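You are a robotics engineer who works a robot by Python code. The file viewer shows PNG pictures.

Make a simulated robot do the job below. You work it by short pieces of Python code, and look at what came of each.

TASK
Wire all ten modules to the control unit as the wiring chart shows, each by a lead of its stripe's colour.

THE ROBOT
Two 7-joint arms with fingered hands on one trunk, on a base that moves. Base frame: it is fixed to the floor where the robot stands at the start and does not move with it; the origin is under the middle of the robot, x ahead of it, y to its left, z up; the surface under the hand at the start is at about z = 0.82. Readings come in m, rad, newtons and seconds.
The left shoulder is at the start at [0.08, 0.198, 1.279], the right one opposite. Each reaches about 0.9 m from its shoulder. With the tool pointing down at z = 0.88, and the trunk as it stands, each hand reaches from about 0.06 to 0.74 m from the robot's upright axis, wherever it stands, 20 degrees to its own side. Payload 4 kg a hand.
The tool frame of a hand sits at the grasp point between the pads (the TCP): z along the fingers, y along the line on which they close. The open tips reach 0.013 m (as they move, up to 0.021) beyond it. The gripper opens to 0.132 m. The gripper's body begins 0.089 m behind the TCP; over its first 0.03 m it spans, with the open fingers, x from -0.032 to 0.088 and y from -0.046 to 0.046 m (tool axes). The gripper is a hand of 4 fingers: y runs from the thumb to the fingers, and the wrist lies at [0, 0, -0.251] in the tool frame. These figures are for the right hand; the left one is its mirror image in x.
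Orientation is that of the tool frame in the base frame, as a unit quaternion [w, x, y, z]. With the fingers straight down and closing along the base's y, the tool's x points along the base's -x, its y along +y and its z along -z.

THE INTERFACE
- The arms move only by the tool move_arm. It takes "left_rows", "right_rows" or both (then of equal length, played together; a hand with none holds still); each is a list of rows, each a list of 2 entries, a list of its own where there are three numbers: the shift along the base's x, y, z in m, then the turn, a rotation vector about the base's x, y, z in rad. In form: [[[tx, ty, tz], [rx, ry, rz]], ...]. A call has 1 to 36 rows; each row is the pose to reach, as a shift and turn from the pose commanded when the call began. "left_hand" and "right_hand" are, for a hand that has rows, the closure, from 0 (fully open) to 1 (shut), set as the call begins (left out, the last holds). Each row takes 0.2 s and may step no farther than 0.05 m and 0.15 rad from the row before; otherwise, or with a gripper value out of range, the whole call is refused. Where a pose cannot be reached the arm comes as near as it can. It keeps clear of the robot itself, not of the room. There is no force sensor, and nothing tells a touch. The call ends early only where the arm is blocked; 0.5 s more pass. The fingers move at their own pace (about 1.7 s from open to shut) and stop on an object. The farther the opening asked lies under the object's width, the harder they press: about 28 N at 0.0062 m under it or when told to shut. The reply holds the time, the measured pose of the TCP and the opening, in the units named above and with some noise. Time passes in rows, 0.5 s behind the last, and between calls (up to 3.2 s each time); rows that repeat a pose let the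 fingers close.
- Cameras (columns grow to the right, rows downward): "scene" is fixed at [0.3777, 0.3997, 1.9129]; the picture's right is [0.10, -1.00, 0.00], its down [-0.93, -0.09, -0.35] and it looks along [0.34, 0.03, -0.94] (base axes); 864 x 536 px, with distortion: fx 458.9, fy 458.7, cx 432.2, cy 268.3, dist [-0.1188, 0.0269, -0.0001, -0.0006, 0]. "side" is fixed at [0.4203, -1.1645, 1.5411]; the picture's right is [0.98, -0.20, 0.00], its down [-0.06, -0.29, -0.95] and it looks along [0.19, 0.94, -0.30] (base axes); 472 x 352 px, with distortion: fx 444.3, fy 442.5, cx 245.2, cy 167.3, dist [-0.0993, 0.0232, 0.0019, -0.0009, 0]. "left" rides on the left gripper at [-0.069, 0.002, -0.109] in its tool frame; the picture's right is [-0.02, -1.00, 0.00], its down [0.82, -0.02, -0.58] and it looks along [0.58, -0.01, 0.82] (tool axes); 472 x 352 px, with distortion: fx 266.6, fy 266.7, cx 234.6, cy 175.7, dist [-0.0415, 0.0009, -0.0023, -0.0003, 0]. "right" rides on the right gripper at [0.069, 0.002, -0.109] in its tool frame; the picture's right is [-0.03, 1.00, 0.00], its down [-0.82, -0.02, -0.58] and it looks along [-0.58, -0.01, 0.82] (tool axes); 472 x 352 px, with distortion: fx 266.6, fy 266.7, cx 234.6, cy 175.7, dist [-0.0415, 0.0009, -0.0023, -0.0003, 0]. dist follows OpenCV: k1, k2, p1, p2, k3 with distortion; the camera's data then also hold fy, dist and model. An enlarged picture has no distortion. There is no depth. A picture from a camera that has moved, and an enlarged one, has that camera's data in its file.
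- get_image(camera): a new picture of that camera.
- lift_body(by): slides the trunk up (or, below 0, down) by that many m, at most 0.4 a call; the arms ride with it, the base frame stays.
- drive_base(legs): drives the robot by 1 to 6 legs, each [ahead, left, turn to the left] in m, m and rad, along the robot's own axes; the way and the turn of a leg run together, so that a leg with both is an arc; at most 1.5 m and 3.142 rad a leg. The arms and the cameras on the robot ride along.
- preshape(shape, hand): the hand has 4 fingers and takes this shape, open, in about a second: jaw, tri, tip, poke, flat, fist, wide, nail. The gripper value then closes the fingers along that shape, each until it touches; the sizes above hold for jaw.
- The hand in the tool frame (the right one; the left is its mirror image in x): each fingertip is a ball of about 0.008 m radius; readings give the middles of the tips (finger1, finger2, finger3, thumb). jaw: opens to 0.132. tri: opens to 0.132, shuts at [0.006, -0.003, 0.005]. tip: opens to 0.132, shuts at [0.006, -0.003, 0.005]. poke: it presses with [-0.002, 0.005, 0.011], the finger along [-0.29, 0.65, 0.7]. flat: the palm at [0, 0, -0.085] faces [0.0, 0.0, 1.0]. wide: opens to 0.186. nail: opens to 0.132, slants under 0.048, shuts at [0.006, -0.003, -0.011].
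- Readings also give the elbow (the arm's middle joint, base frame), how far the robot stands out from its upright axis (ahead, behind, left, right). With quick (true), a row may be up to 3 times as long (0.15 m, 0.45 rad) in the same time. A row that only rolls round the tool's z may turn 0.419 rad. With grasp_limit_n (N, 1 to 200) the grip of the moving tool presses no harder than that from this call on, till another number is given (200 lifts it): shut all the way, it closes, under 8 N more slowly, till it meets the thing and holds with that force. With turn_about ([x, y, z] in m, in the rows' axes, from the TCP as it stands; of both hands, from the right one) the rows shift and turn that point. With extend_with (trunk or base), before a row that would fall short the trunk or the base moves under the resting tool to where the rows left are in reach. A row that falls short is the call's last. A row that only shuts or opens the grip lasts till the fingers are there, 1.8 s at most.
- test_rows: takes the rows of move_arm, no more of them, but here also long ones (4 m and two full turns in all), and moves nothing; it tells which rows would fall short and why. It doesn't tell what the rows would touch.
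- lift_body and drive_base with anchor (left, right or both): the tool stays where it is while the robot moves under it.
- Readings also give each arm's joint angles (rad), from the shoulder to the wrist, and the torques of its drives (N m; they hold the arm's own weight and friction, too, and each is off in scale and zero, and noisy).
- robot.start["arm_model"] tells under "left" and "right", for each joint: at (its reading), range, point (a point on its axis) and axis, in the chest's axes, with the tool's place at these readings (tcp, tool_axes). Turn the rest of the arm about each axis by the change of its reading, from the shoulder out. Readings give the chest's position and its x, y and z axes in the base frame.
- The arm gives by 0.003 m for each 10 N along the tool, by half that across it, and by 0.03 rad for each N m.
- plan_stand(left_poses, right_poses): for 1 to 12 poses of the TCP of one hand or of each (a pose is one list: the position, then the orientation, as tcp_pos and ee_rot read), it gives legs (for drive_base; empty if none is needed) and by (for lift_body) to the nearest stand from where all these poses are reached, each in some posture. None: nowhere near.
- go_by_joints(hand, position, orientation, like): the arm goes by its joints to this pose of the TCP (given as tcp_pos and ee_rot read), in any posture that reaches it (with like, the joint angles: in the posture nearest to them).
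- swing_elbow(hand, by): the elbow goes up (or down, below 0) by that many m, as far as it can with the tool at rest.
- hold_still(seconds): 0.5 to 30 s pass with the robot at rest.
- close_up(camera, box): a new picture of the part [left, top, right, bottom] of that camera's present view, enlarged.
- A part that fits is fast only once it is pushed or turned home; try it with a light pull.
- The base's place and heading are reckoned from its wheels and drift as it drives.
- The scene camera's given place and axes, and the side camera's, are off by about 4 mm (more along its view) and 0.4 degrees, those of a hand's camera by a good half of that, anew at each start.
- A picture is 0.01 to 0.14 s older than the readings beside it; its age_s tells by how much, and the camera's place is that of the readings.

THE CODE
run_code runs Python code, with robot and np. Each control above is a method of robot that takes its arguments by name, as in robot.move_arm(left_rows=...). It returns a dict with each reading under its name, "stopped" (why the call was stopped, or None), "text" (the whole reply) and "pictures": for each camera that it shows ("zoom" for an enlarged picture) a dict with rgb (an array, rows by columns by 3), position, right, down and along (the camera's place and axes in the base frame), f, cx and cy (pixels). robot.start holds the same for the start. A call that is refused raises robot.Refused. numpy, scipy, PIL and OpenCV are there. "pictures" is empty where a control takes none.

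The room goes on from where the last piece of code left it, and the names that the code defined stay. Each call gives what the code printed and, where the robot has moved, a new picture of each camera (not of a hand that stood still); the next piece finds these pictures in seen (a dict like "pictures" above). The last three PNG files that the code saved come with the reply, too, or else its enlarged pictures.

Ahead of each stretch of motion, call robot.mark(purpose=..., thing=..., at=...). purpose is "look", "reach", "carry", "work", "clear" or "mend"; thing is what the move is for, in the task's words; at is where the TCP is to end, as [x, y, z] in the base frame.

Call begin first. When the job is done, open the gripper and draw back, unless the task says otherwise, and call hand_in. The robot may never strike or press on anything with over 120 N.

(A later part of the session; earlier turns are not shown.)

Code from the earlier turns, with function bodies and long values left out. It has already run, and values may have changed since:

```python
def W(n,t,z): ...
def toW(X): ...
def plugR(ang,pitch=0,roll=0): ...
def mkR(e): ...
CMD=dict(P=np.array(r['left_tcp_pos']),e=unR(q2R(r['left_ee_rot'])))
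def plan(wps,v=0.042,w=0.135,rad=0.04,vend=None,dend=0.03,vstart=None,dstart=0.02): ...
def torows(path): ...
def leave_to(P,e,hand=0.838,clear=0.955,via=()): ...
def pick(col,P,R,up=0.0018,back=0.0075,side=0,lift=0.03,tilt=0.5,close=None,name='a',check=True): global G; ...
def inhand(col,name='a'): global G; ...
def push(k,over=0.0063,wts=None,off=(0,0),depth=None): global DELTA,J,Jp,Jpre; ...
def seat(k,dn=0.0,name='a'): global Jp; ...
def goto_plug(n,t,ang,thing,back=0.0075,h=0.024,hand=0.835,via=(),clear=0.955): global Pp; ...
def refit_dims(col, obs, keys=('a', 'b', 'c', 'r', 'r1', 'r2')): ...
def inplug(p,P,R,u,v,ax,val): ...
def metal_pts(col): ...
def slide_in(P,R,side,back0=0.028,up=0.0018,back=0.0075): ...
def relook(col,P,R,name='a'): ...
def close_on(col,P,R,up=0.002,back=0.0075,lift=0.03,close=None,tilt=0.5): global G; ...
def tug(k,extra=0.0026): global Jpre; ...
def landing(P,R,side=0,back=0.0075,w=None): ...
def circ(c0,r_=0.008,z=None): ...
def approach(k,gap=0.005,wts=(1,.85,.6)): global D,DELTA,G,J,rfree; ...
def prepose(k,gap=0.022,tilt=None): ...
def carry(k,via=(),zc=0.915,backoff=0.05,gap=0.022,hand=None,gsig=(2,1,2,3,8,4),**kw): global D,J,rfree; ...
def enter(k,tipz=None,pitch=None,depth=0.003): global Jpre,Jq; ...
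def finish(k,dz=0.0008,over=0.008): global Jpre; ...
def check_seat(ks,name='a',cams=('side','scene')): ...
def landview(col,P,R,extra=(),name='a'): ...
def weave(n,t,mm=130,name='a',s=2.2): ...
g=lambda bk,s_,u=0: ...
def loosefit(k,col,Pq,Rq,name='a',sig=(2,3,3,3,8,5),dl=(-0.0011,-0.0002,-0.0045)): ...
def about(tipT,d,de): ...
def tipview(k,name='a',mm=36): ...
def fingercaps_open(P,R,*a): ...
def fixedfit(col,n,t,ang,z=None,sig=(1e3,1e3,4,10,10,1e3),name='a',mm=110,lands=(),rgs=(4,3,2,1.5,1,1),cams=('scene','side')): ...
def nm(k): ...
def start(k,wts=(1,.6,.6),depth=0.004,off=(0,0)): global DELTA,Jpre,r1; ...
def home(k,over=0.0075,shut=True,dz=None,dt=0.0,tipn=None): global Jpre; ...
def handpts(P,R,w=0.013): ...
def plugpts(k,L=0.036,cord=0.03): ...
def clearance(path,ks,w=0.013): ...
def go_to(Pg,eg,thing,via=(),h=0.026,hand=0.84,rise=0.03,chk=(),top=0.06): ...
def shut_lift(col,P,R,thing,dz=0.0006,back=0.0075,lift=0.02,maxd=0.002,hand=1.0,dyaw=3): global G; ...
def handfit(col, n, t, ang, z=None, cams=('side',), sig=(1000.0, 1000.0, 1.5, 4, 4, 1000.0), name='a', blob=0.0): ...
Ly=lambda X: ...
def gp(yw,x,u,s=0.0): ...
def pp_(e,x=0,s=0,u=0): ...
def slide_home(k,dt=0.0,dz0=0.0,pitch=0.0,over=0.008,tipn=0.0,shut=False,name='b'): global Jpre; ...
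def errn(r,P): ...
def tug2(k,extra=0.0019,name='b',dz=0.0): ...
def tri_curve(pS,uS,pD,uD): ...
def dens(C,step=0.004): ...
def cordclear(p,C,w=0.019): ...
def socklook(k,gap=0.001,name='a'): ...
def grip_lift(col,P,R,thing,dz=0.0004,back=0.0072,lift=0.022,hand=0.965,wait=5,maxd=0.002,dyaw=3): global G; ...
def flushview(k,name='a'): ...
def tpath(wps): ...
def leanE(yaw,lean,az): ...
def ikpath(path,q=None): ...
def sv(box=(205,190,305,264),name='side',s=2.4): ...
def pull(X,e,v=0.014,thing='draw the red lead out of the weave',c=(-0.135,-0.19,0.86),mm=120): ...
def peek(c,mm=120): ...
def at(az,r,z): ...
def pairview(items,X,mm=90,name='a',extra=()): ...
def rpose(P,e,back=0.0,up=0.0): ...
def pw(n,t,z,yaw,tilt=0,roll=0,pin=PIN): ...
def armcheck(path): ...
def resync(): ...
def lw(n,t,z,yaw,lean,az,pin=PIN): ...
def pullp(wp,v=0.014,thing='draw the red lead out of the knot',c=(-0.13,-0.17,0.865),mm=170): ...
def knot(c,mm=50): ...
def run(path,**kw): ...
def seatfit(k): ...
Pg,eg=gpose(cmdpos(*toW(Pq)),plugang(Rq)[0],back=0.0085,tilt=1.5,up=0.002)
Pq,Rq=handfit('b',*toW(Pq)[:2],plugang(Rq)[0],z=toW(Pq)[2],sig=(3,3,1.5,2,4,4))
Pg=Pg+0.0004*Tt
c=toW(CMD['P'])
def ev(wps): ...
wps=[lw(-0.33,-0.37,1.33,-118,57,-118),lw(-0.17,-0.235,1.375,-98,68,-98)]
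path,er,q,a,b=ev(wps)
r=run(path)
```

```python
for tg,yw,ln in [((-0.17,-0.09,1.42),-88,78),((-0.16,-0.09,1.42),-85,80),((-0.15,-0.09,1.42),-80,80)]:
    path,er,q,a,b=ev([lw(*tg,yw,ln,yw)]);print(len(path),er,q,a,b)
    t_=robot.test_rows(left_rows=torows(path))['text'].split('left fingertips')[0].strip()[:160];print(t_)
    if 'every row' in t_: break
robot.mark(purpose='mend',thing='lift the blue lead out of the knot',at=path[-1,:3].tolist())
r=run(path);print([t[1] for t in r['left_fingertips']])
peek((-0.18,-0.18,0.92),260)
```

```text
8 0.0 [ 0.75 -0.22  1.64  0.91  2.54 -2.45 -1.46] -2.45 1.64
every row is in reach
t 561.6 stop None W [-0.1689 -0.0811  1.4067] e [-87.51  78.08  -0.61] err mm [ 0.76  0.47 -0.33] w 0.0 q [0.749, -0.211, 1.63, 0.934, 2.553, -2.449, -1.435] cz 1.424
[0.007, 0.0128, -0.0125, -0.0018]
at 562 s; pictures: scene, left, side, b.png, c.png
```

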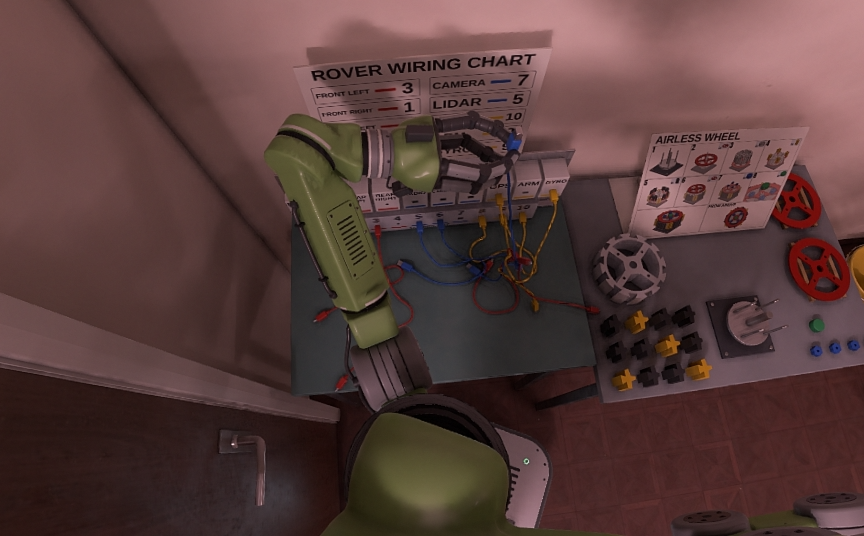

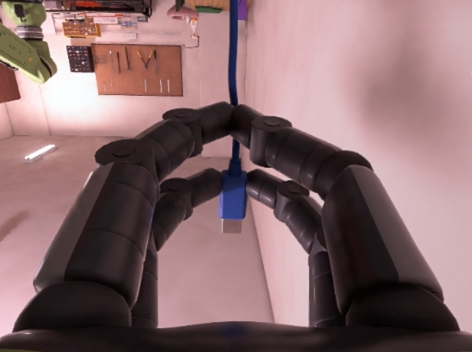

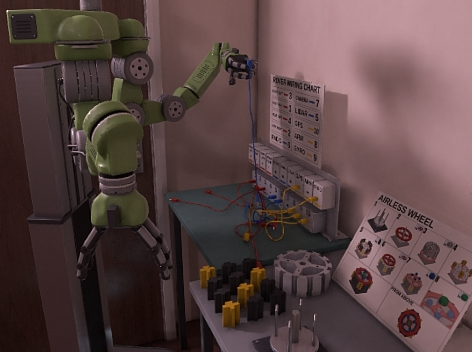

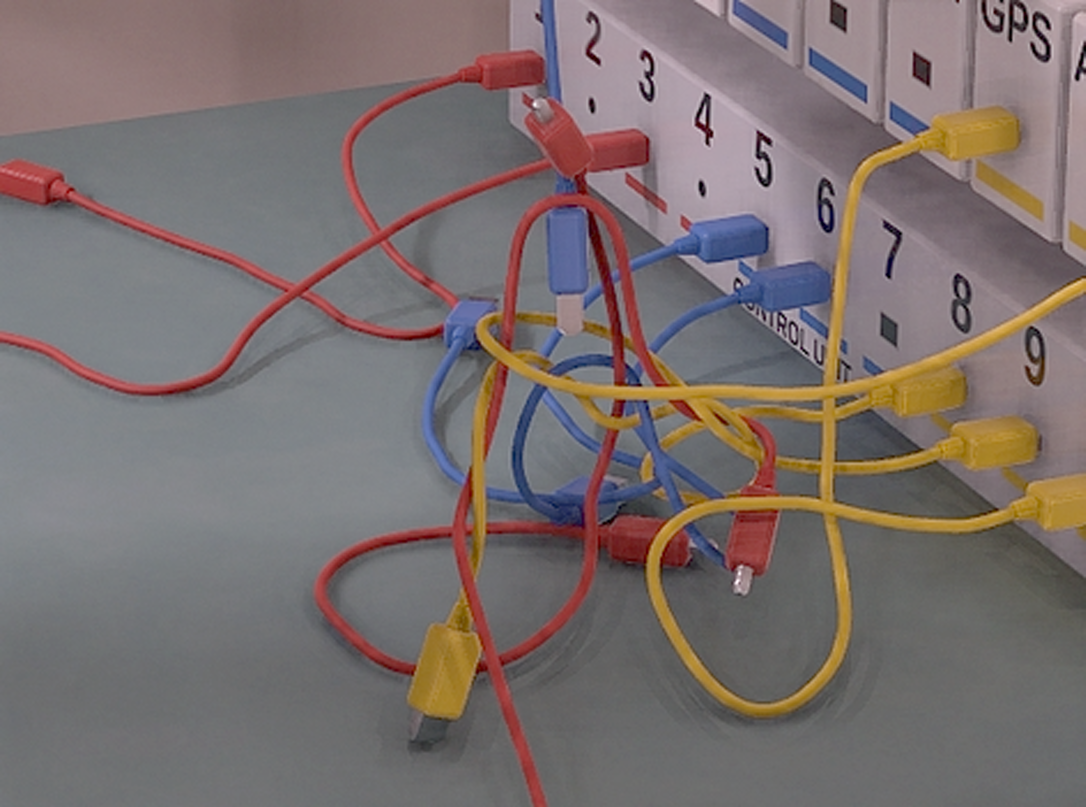

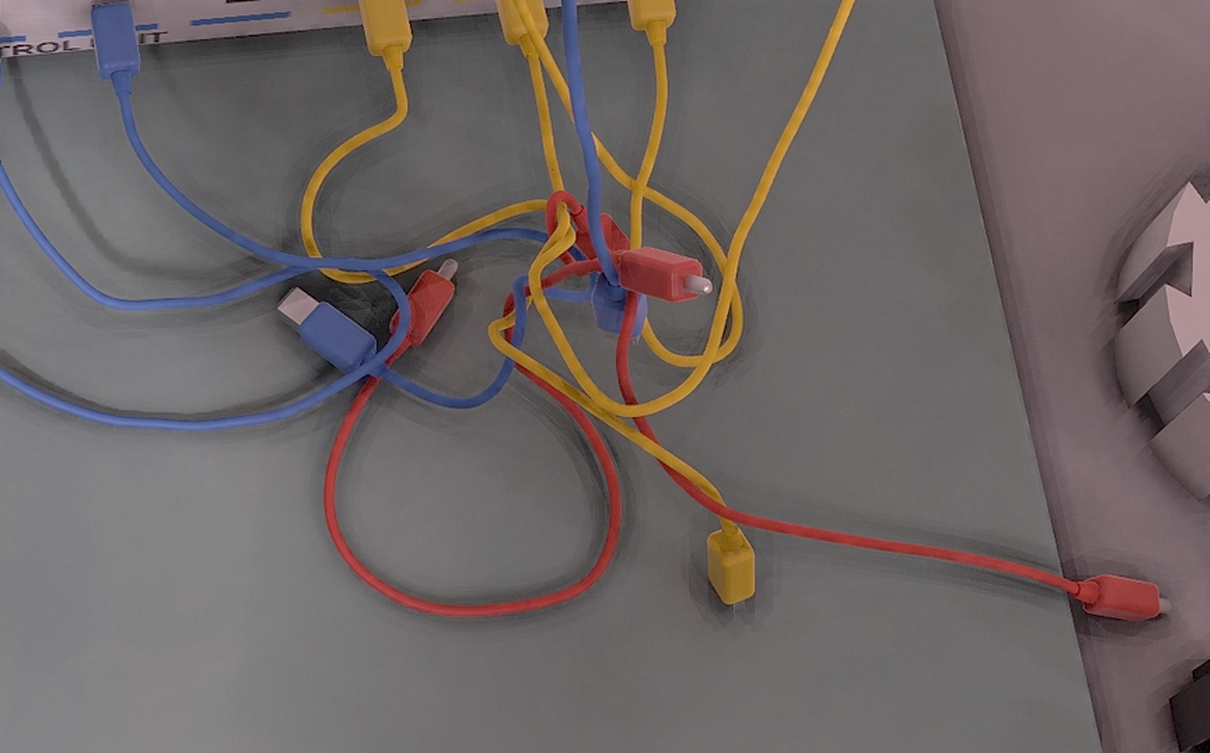

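```python
for tg,yw,ln in [((-0.18,0.04,1.335),-85,62),((-0.16,0.04,1.335),-80,66),((-0.15,0.04,1.335),-80,70)]:
    path,er,q,a,b=ev([lw(*tg,yw,ln,yw)]);print(len(path),er,q,a,b,armcheck(path)[-1].round(3))
    t_=robot.test_rows(left_rows=torows(path))['text'].split('left fingertips')[0].strip()[:160];print(t_)
    if 'every row' in t_: break
robot.mark(purpose='mend',thing='take the blue lead off the knot',at=path[-1,:3].tolist())
r=run(path);print([t[1] for t in r['left_fingertips']],toW(np.array(r['left_elbow'])))
peek((-0.18,-0.14,0.90),280)
```

```text
8 0.0719 [ 1.04 -0.34  1.64  0.93  2.84 -2.84 -1.3 ] -2.84 1.64 [ 0.049  0.148 -0.158]
left hand would fall short: row 4, 5, 6, 7, 8 (row 4: joint 3, 5, 6 at its end (1 is at the shoulder); short by 0.01 m and 0.017 rad; no clear posture reaches t
8 0.0236 [ 1.01 -0.25  1.64  0.8   2.7  -2.84 -1.36] -2.84 1.64 [ 0.055  0.16  -0.162]
left hand would fall short: row 5, 6, 7, 8 (row 5: joint 5, 6 at its end (1 is at the shoulder); short by 0.008 m and 0.017 rad; the last pose is in reach with 
8 0.0106 [ 1.02 -0.21  1.64  0.7   2.74 -2.84 -1.4 ] -2.84 1.64 [ 0.059  0.166 -0.164]
left hand would fall short: row 6, 7, 8 (row 6: joint 5, 6 at its end (1 is at the shoulder); short by 0.01 m and 0.017 rad; the last pose is in reach with the 
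left hand would fall short: row 6, 7, 8 (row 6: joint 5, 6 at its end (1 is at the shoulder); short by 0.01 m and 0.017 rad; the last pose is in reach with the trunk moved by -0.05 m; with extend_with the robot looks for a place from which the rows are in reach)
left fingertips at the last pose, as now bent (base frame): [[0.718, 0.474, 1.304], [0.716, 0.461, 1.338], [0.74, 0.47, 1.338], [0.725, 0.479, 1.305]]
Traceback (most recent call last):
  File "code251", line 6, in <module>
    r=run(path);print([t[1] for t in r['left_fingertips']],toW(np.array(r['left_elbow'])))
  File "code221", line 5, in run
    return _run0(path,**kw)
  File "code17", line 40, in run
    if 'every row is in reach' not in t: print(t); raise RuntimeError('not in reach')
                                                   ^^^^^^^^^^^^^^^^^^^^^^^^^^^^^^^^^^
RuntimeError: not in reach
at 562 s; pictures: scene, side
```

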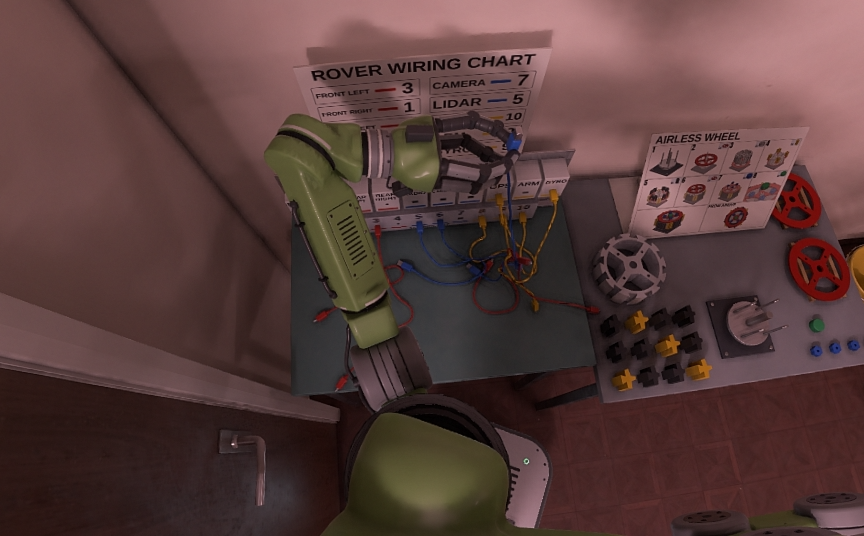

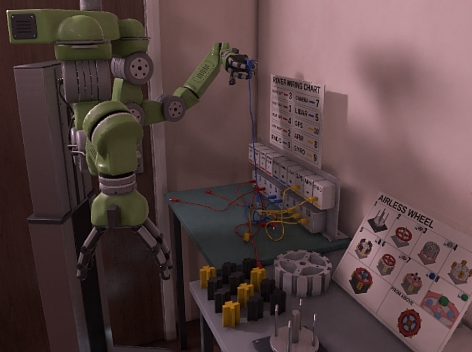

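```python
res=[]
for n_,t_,z_ in [(-0.12,0.0,1.34),(-0.09,0.02,1.335),(-0.12,-0.03,1.33),(-0.09,0.06,1.30)]:
  for yw,ln in [(-75,70),(-65,72),(-55,75),(-60,60),(-45,65)]:
    path,er,q,a,b=ev([lw(n_,t_,z_,yw,ln,yw)]);res.append((er,n_,t_,z_,yw,ln,q,a))
for x in sorted(res,key=lambda x:(round(x[0],3),-x[7]))[:12]: print(x)
```

```text
(np.float64(0.0001), -0.12, -0.03, 1.33, -55, 75, array([ 0.87, -0.64,  1.5 ,  1.43,  1.89, -1.95, -1.76]), np.float64(-2.42))
(np.float64(0.0001), -0.12, 0.0, 1.34, -55, 75, array([ 0.95, -0.58,  1.53,  1.35,  1.99, -2.05, -1.72]), np.float64(-2.43))
(np.float64(0.0001), -0.12, 0.0, 1.34, -45, 65, array([ 0.88, -0.63,  1.58,  1.52,  1.75, -2.11, -1.48]), np.float64(-2.43))
(np.float64(0.0001), -0.09, 0.02, 1.335, -55, 75, array([ 0.96, -0.43,  1.49,  1.2 ,  1.99, -2.04, -1.77]), np.float64(-2.43))
(np.float64(0.0001), -0.09, 0.02, 1.335, -45, 65, array([ 0.9 , -0.5 ,  1.56,  1.35,  1.74, -2.08, -1.55]), np.float64(-2.43))
(np.float64(0.0001), -0.12, -0.03, 1.33, -45, 65, array([ 0.78, -0.68,  1.55,  1.59,  1.62, -2.01, -1.51]), np.float64(-2.43))
(np.float64(0.0001), -0.12, 0.0, 1.34, -65, 72, array([ 0.95, -0.38,  1.54,  1.12,  2.2 , -2.29, -1.63]), np.float64(-2.44))
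(np.float64(0.0001), -0.09, 0.02, 1.335, -65, 72, array([ 0.96, -0.22,  1.47,  0.98,  2.19, -2.29, -1.69]), np.float64(-2.44))
(np.float64(0.0001), -0.12, -0.03, 1.33, -65, 72, array([ 0.87, -0.45,  1.53,  1.2 ,  2.09, -2.2 , -1.68]), np.float64(-2.44))
(np.float64(0.0001), -0.12, -0.03, 1.33, -60, 60, array([ 0.81, -0.43,  1.61,  1.24,  1.98, -2.36, -1.44]), np.float64(-2.44))
(np.float64(0.0001), -0.09, 0.06, 1.3, -55, 75, array([ 1.06, -0.39,  1.42,  1.12,  2.07, -2.11, -1.85]), np.float64(-2.44))
(np.float64(0.0001), -0.09, 0.06, 1.3, -45, 65, array([ 1.01, -0.48,  1.49,  1.3 ,  1.82, -2.11, -1.66]), np.float64(-2.44))
at 562 s; pictures: none, as the robot has not moved
```

```python
path,er,q,a,b=ev([lw(-0.125,0.05,1.32,-52,70,-52)]);print(len(path),er,q,a,b,armcheck(path)[-1].round(3))
robot.mark(purpose='mend',thing='take the blue lead off the knot',at=path[-1,:3].tolist())
r=run(path);print([t[1] for t in r['left_fingertips']],toW(np.array(r['left_elbow'])))
peek((-0.17,-0.14,0.90),280)
```

```text
9 0.0001 [ 1.07 -0.54  1.54  1.3   2.06 -2.21 -1.66] -2.44 1.63 [ 0.036  0.12  -0.143]
t 563.9 stop None W [-0.1286  0.0596  1.3074] e [-50.92  69.91  -1.3 ] err mm [ 2.47  1.27 -1.  ] w 0.0 q [1.079, -0.511, 1.504, 1.325, 2.084, -2.229, -1.616] cz 1.4211
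[0.007, 0.0128, -0.0125, -0.0018] [-0.479   0.1011  1.2119]
at 565 s; pictures: scene, left, side, b.png, c.png
```

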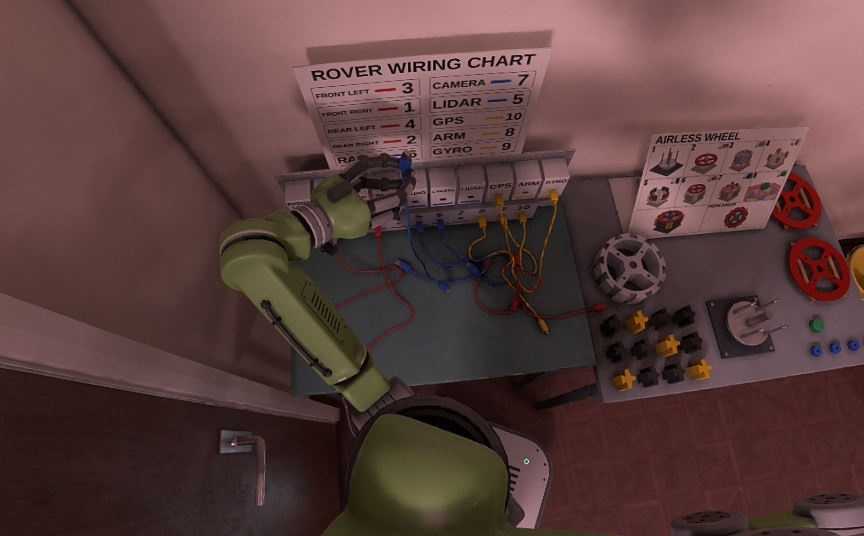

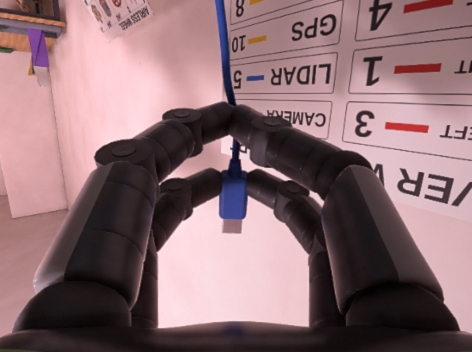

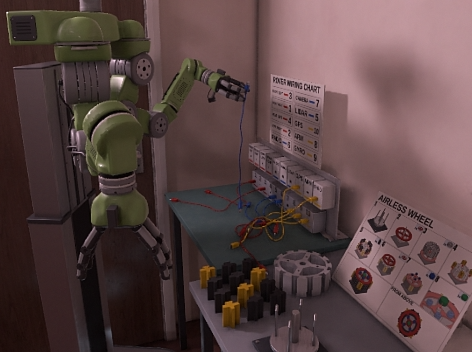

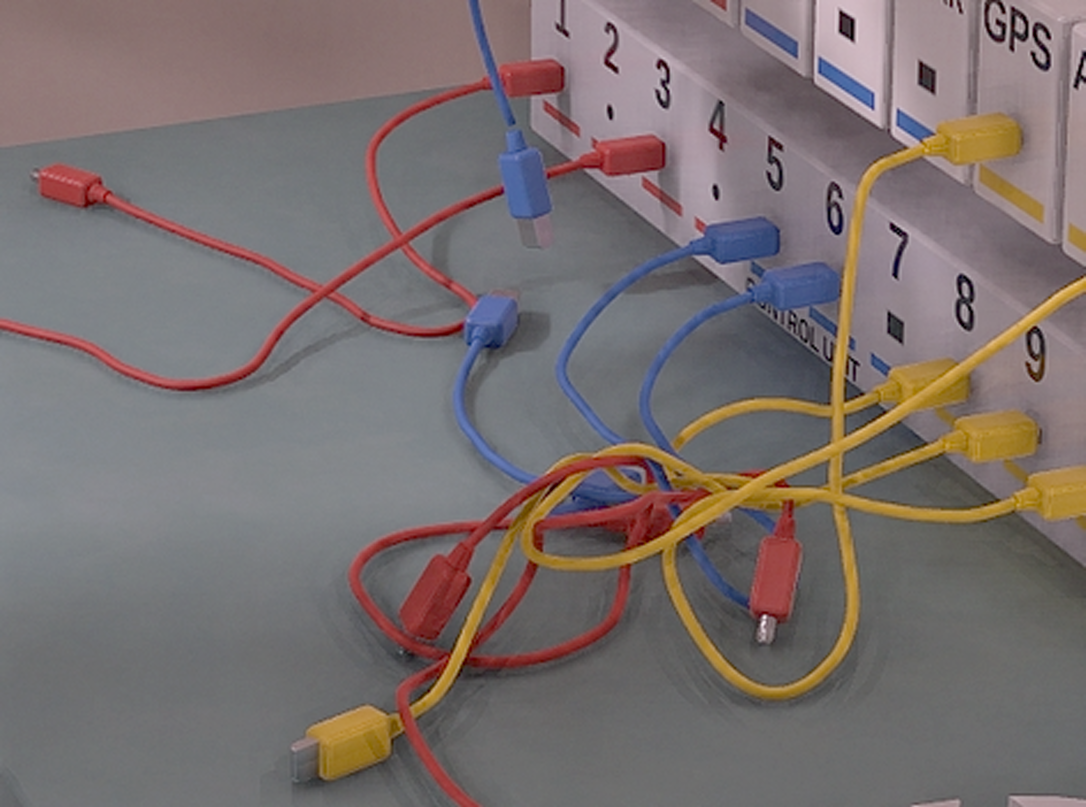

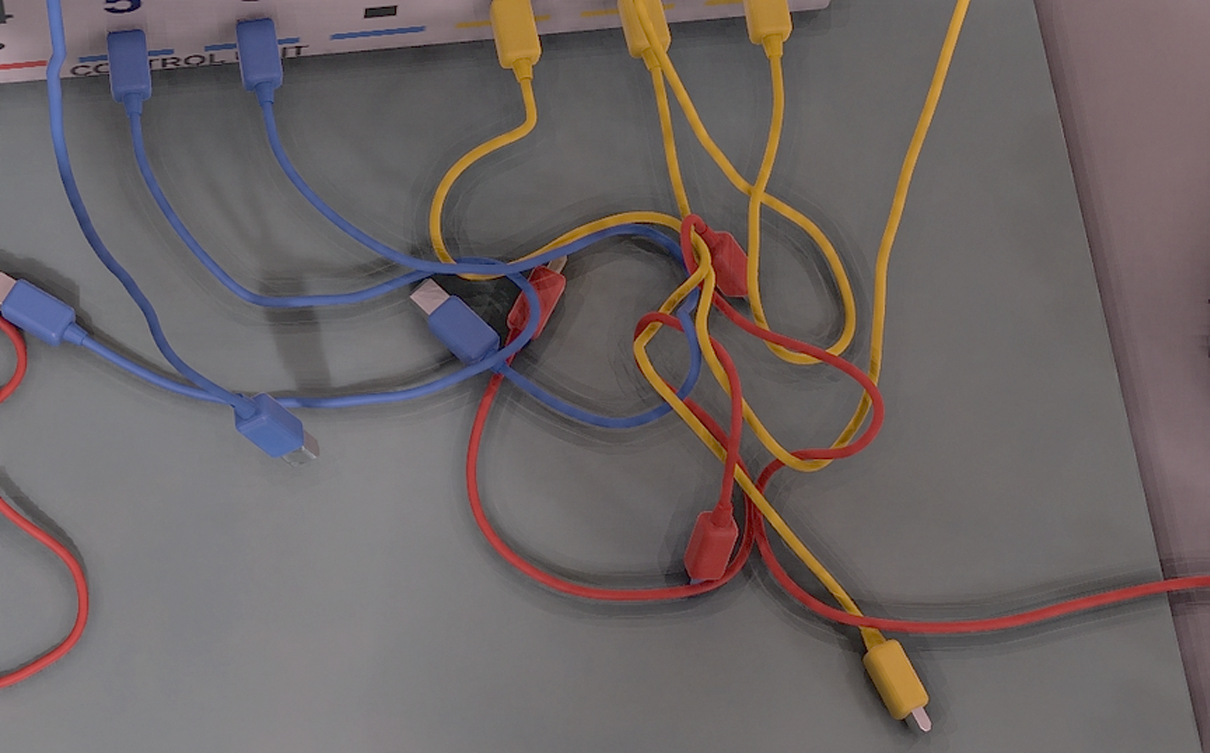

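```python
G=(mkR(eg).T@(Pq-Pg)*[1,0,1],mkR(eg).T@plugR(eg[0]));print(G[0]*1e3)
inhand('b','a')
via=[lw(-0.155,0.02,1.2,-38,45,-38),lw(-0.19,-0.04,1.03,-12,10,-20)]
Pe,ee=prepose(7,0.022);c=toW(Pe)
path=plan(via+[(W(c[0]-0.05,c[1],0.93),ee),(Pe,ee)],vend=0.012,rad=0.06);ik_=ikpath(path);print(len(path),max(e_ for q_,e_ in ik_),armcheck(path)[::3].round(3),clearance(path,[6,8,'GPS']))
print(robot.test_rows(left_rows=torows(path))['text'].split('left fingertips')[0].strip()[:200])
```

```text
[26.1265  0.      7.6439]
G [27.1   0.38  8.05] ypr [-7.32 77.69  7.47] {'med': 0.49, 'n': 83, 'sd': [0.45, 0.56, 0.23, 1.01, 1.82, 0.25]} [[-0.0185, 0.007, 0.0065], [0.0182, 0.0128, 0.0052], [0.0182, -0.0125, 0.0059], [-0.0179, -0.0018, 0.0048]]
19 0.0001343229443789667 [[ 0.036  0.122 -0.145]
 [ 0.011  0.105 -0.124]
 [-0.03   0.126 -0.109]
 [-0.042  0.166 -0.114]
 [ 0.026  0.188 -0.159]
 [ 0.091  0.198 -0.167]
 [ 0.103  0.2   -0.165]] {6: (np.float64(14.7), 18), 8: (np.float64(15.5), 18), 'GPS': (np.float64(33.9), 18)}
every row is in reach
at 570 s; pictures: scene, side, a.png
```

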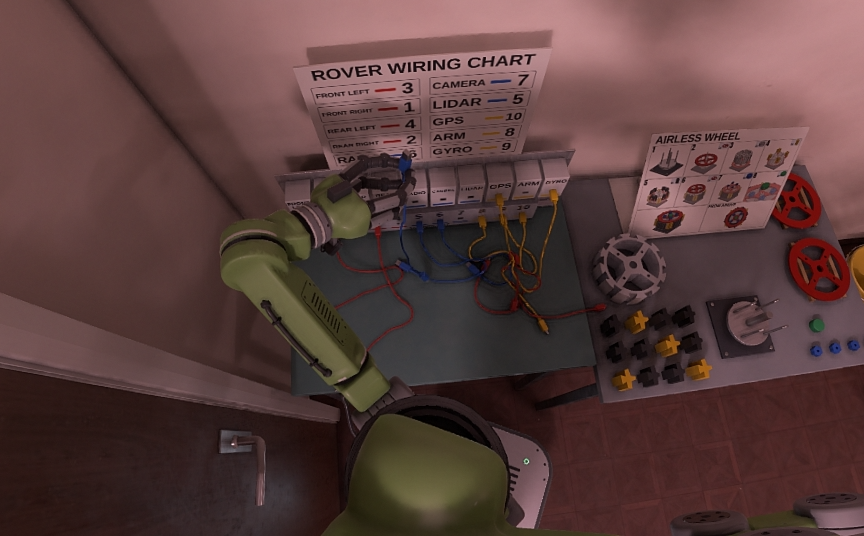

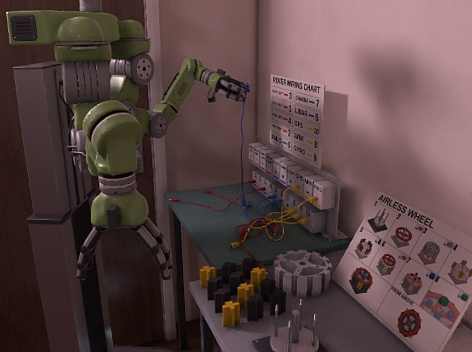

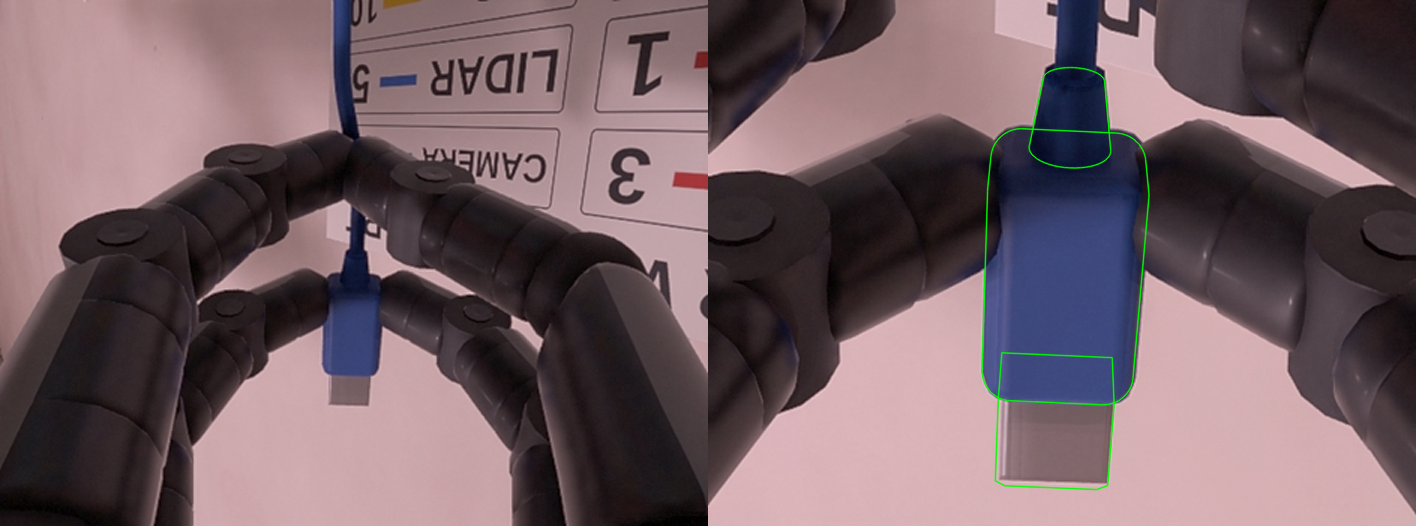

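```python
for via in ([lw(-0.11,0.02,1.2,-42,42,-50),lw(-0.14,-0.045,1.03,-15,8,-70)],[lw(-0.10,0.02,1.2,-42,40,-60),lw(-0.125,-0.05,1.03,-15,6,-90)]):
    path=plan(via+[(W(c[0]-0.05,c[1],0.93),ee),(Pe,ee)],vend=0.012,rad=0.06);ik_=ikpath(path);A=armcheck(path);print(len(path),max(e_ for q_,e_ in ik_),A[:,0].round(3),A[:,1].round(3),clearance(path,[6,8,'GPS']))
    print(robot.test_rows(left_rows=torows(path))['text'].split('left fingertips')[0].strip()[:200])
print(ee)
```

```text
19 9.7182133662183e-05 [ 0.037  0.034  0.029  0.023  0.017  0.009  0.001 -0.005 -0.007 -0.005  0.003  0.018  0.037  0.062  0.081  0.092  0.098  0.102  0.104] [0.123 0.123 0.123 0.125 0.13  0.135 0.14  0.148 0.157 0.165 0.174 0.182 0.188 0.193 0.196 0.198 0.2   0.2   0.201] {6: (np.float64(14.7), 18), 8: (np.float64(15.5), 18), 'GPS': (np.float64(33.9), 18)}
every row is in reach
20 0.0001880225841364731 [0.037 0.036 0.033 0.03  0.028 0.026 0.021 0.014 0.009 0.009 0.013 0.022 0.033 0.048 0.068 0.084 0.094 0.099 0.103 0.105] [0.124 0.125 0.127 0.132 0.138 0.144 0.148 0.152 0.158 0.165 0.173 0.181 0.186 0.191 0.194 0.197 0.199 0.2   0.2   0.201] {6: (np.float64(14.7), 19), 8: (np.float64(15.5), 19), 'GPS': (np.float64(33.9), 19)}
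every row is in reach
[ 1.5715 -1.     -0.5291]
at 573 s; pictures: scene, side
```

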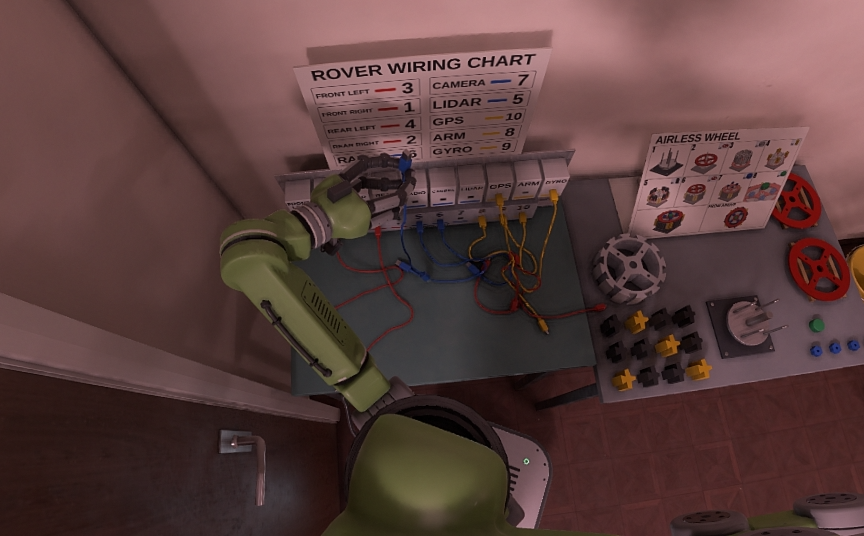

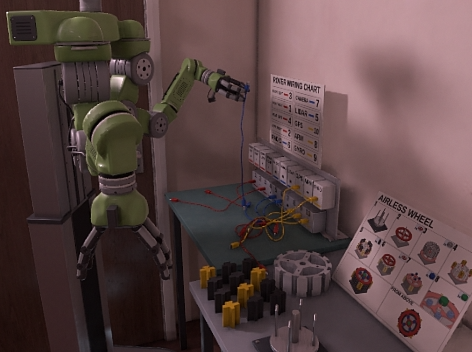

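```python
via=[lw(-0.125,0.02,1.2,-42,42,-66),lw(-0.145,-0.05,1.03,-15,8,-90)]
path=plan(via+[(W(c[0]-0.05,c[1],0.93),ee),(Pe,ee)],vend=0.012,rad=0.06);A=armcheck(path);print(A[:,0].min(),A[np.argmin(A[:,0])])
if A[:,0].min()<-0.008: via=[lw(-0.10,0.02,1.2,-42,40,-60),lw(-0.125,-0.05,1.03,-15,6,-90)]
carry(7,via=via,zc=0.93,hand=0.96,gsig=(1.5,.7,1,2,8,3))
peek((-0.19,-0.06,0.87),330)
```

```text
-0.0024569122515877145 [-0.0025  0.1573 -0.1425]
20 rows
t 577.9 stop None W [-0.0751 -0.0766  0.89  ] e [ 1.8  -1.   -0.69] err mm [0.39 1.95 0.12] w 0.0065 q [0.185, 0.143, 0.773, 0.66, 0.644, -1.932, -0.649] cz 1.4173
[[-0.0171, 0.01, 0.0047], [0.0182, 0.0128, 0.0052], [0.0184, -0.0131, 0.0055], [-0.0187, -0.0099, 0.0052]]
tip-socket mm [-22.53   0.95   1.73] sd [0.35 0.15 0.6 ] plug ypr [0.47 7.16 0.03] sd(r,p,y) [0.95 0.96 0.17]
  delta [ 0.11  0.7  -3.1 ] drot [-0.02 -0.23  0.13] G [25.85  0.15  7.11] dG [-1.25 -0.23 -0.94  0.1  -0.14  0.26] bias [-0.39 -0.08  0.12] res [(84, 0.17), (13, 0.11), (37, 0.23), (2, 0.22)]
at 578 s; pictures: scene, left, side, a.png, b.png, c.png
```

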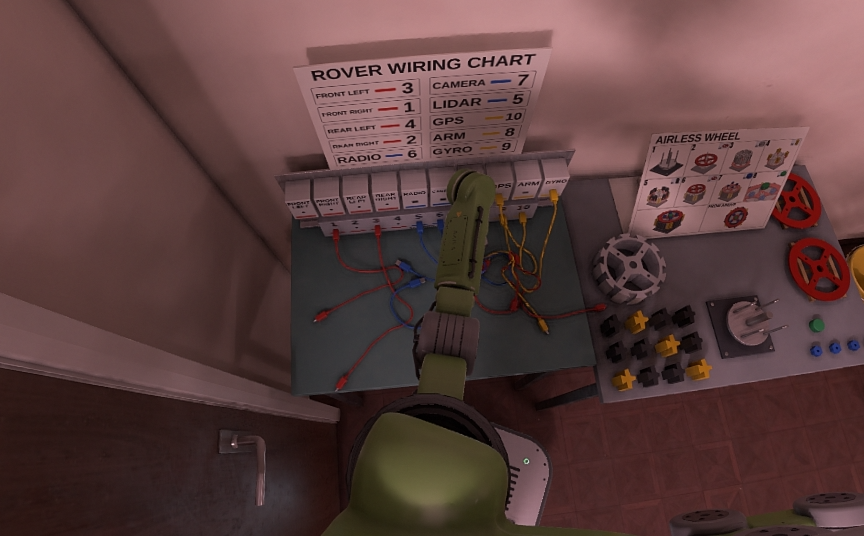

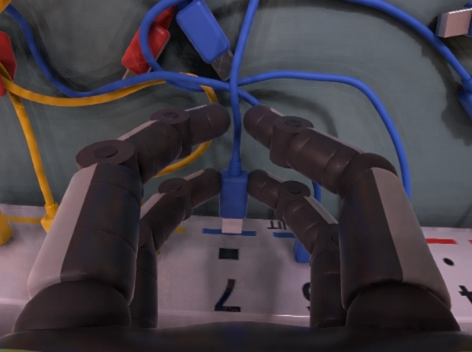

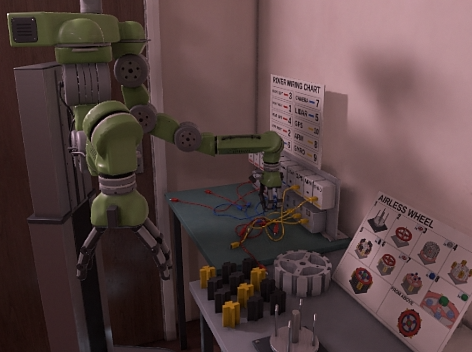

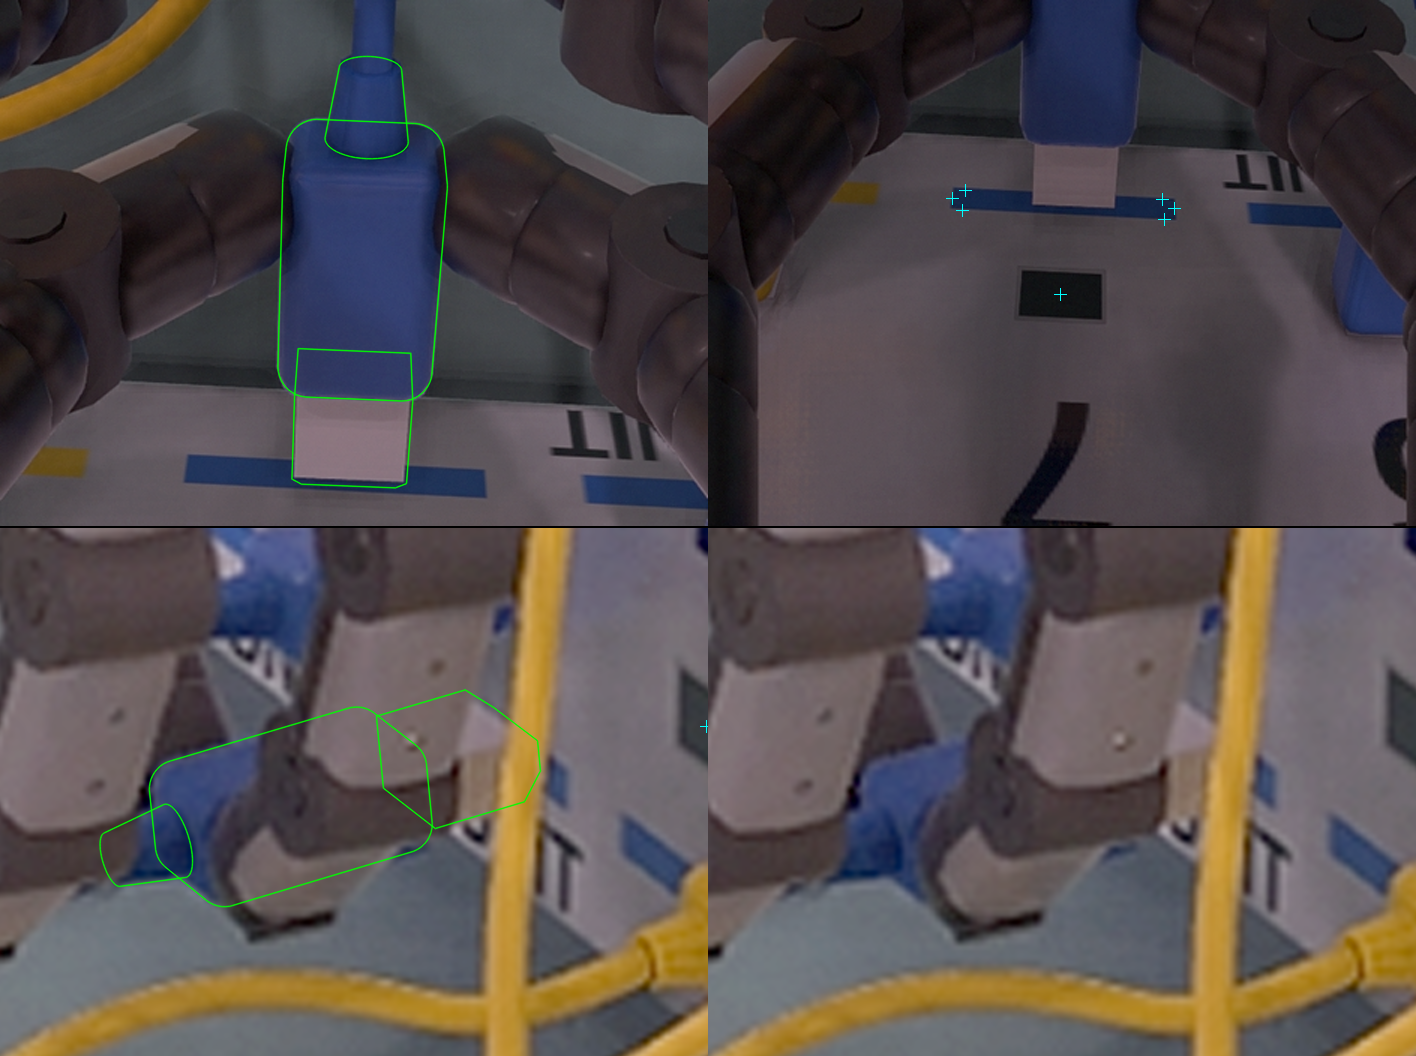

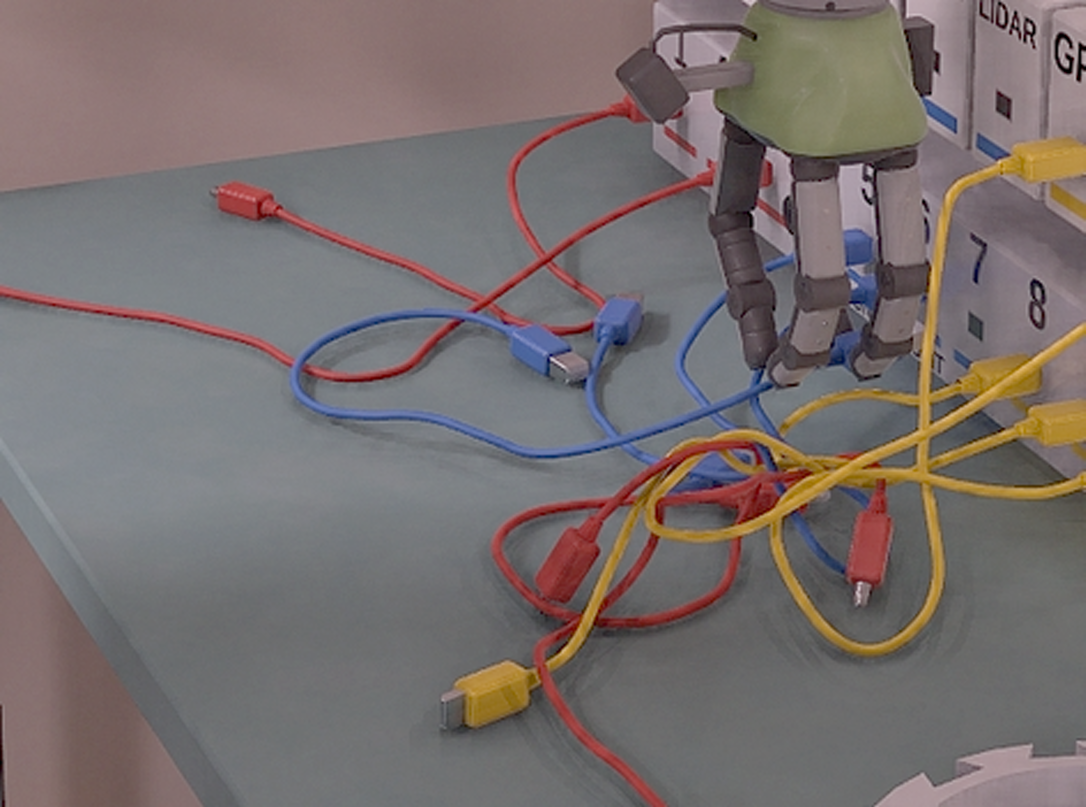

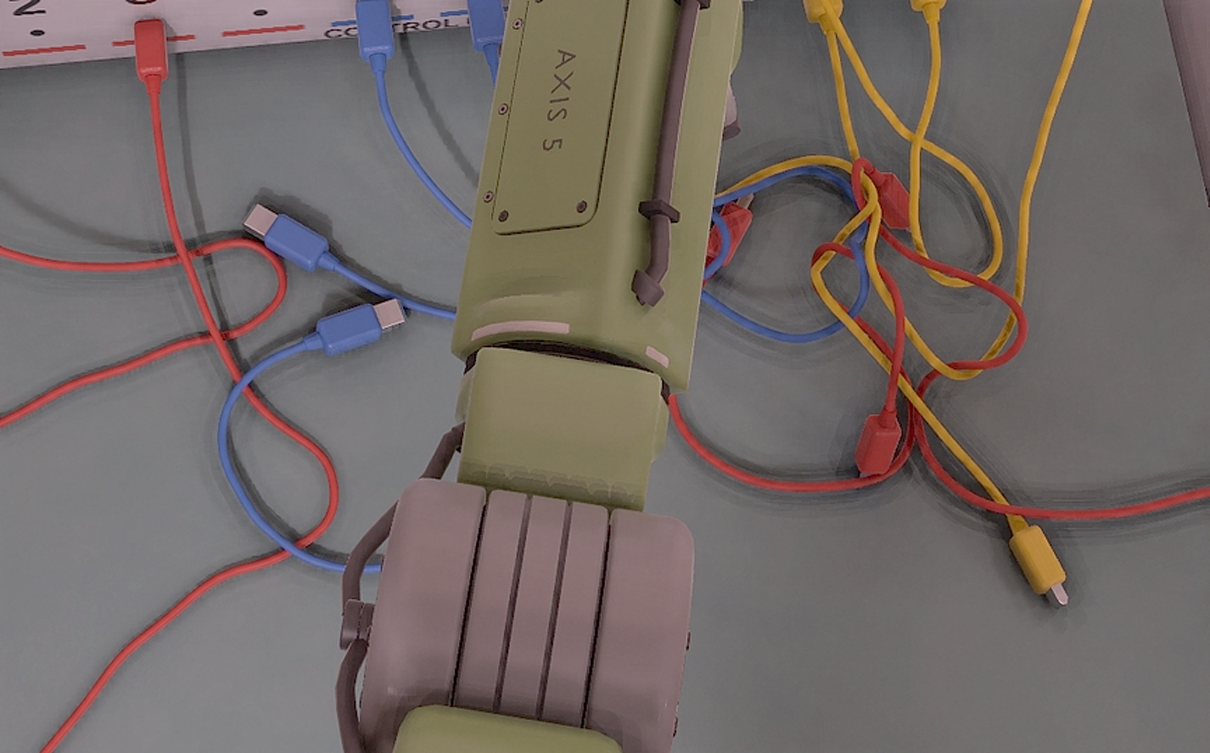

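```python
start(7,wts=(1,0.08,.6),depth=0.003,off=(0,-0.0001))
```

```text
t 579.9 stop None W [-0.0491 -0.0789  0.8885] e [ 1.22 -1.33 -0.55] err mm [ 0.88  0.12 -0.07] w 0.0069 q [0.195, 0.302, 0.66, 0.565, 0.616, -1.876, -0.696] cz 1.4173
start (array([ 0.5, -0.5,  1.2]), 3.5) [0.01, 0.0128, -0.0131, -0.0099]
tip-socket mm [2.76 0.59 1.3 ] sd [0.44 0.46 0.81] plug ypr [ 0.73  8.9  -0.45] sd(r,p,y) [0.76 1.2  0.16]
  delta [ 0.    0.71 -3.04] drot [-0.05 -0.03  0.06] G [25.88 -0.12  6.78] dG [ 0.21 -0.27 -0.34 -0.31 -2.51  0.77] bias [-0.41 -0.01  0.03] res [(87, 0.19), (11, 0.1), (6, 0.28)]
at 580 s; pictures: scene, left, side, b.png, a.png
```

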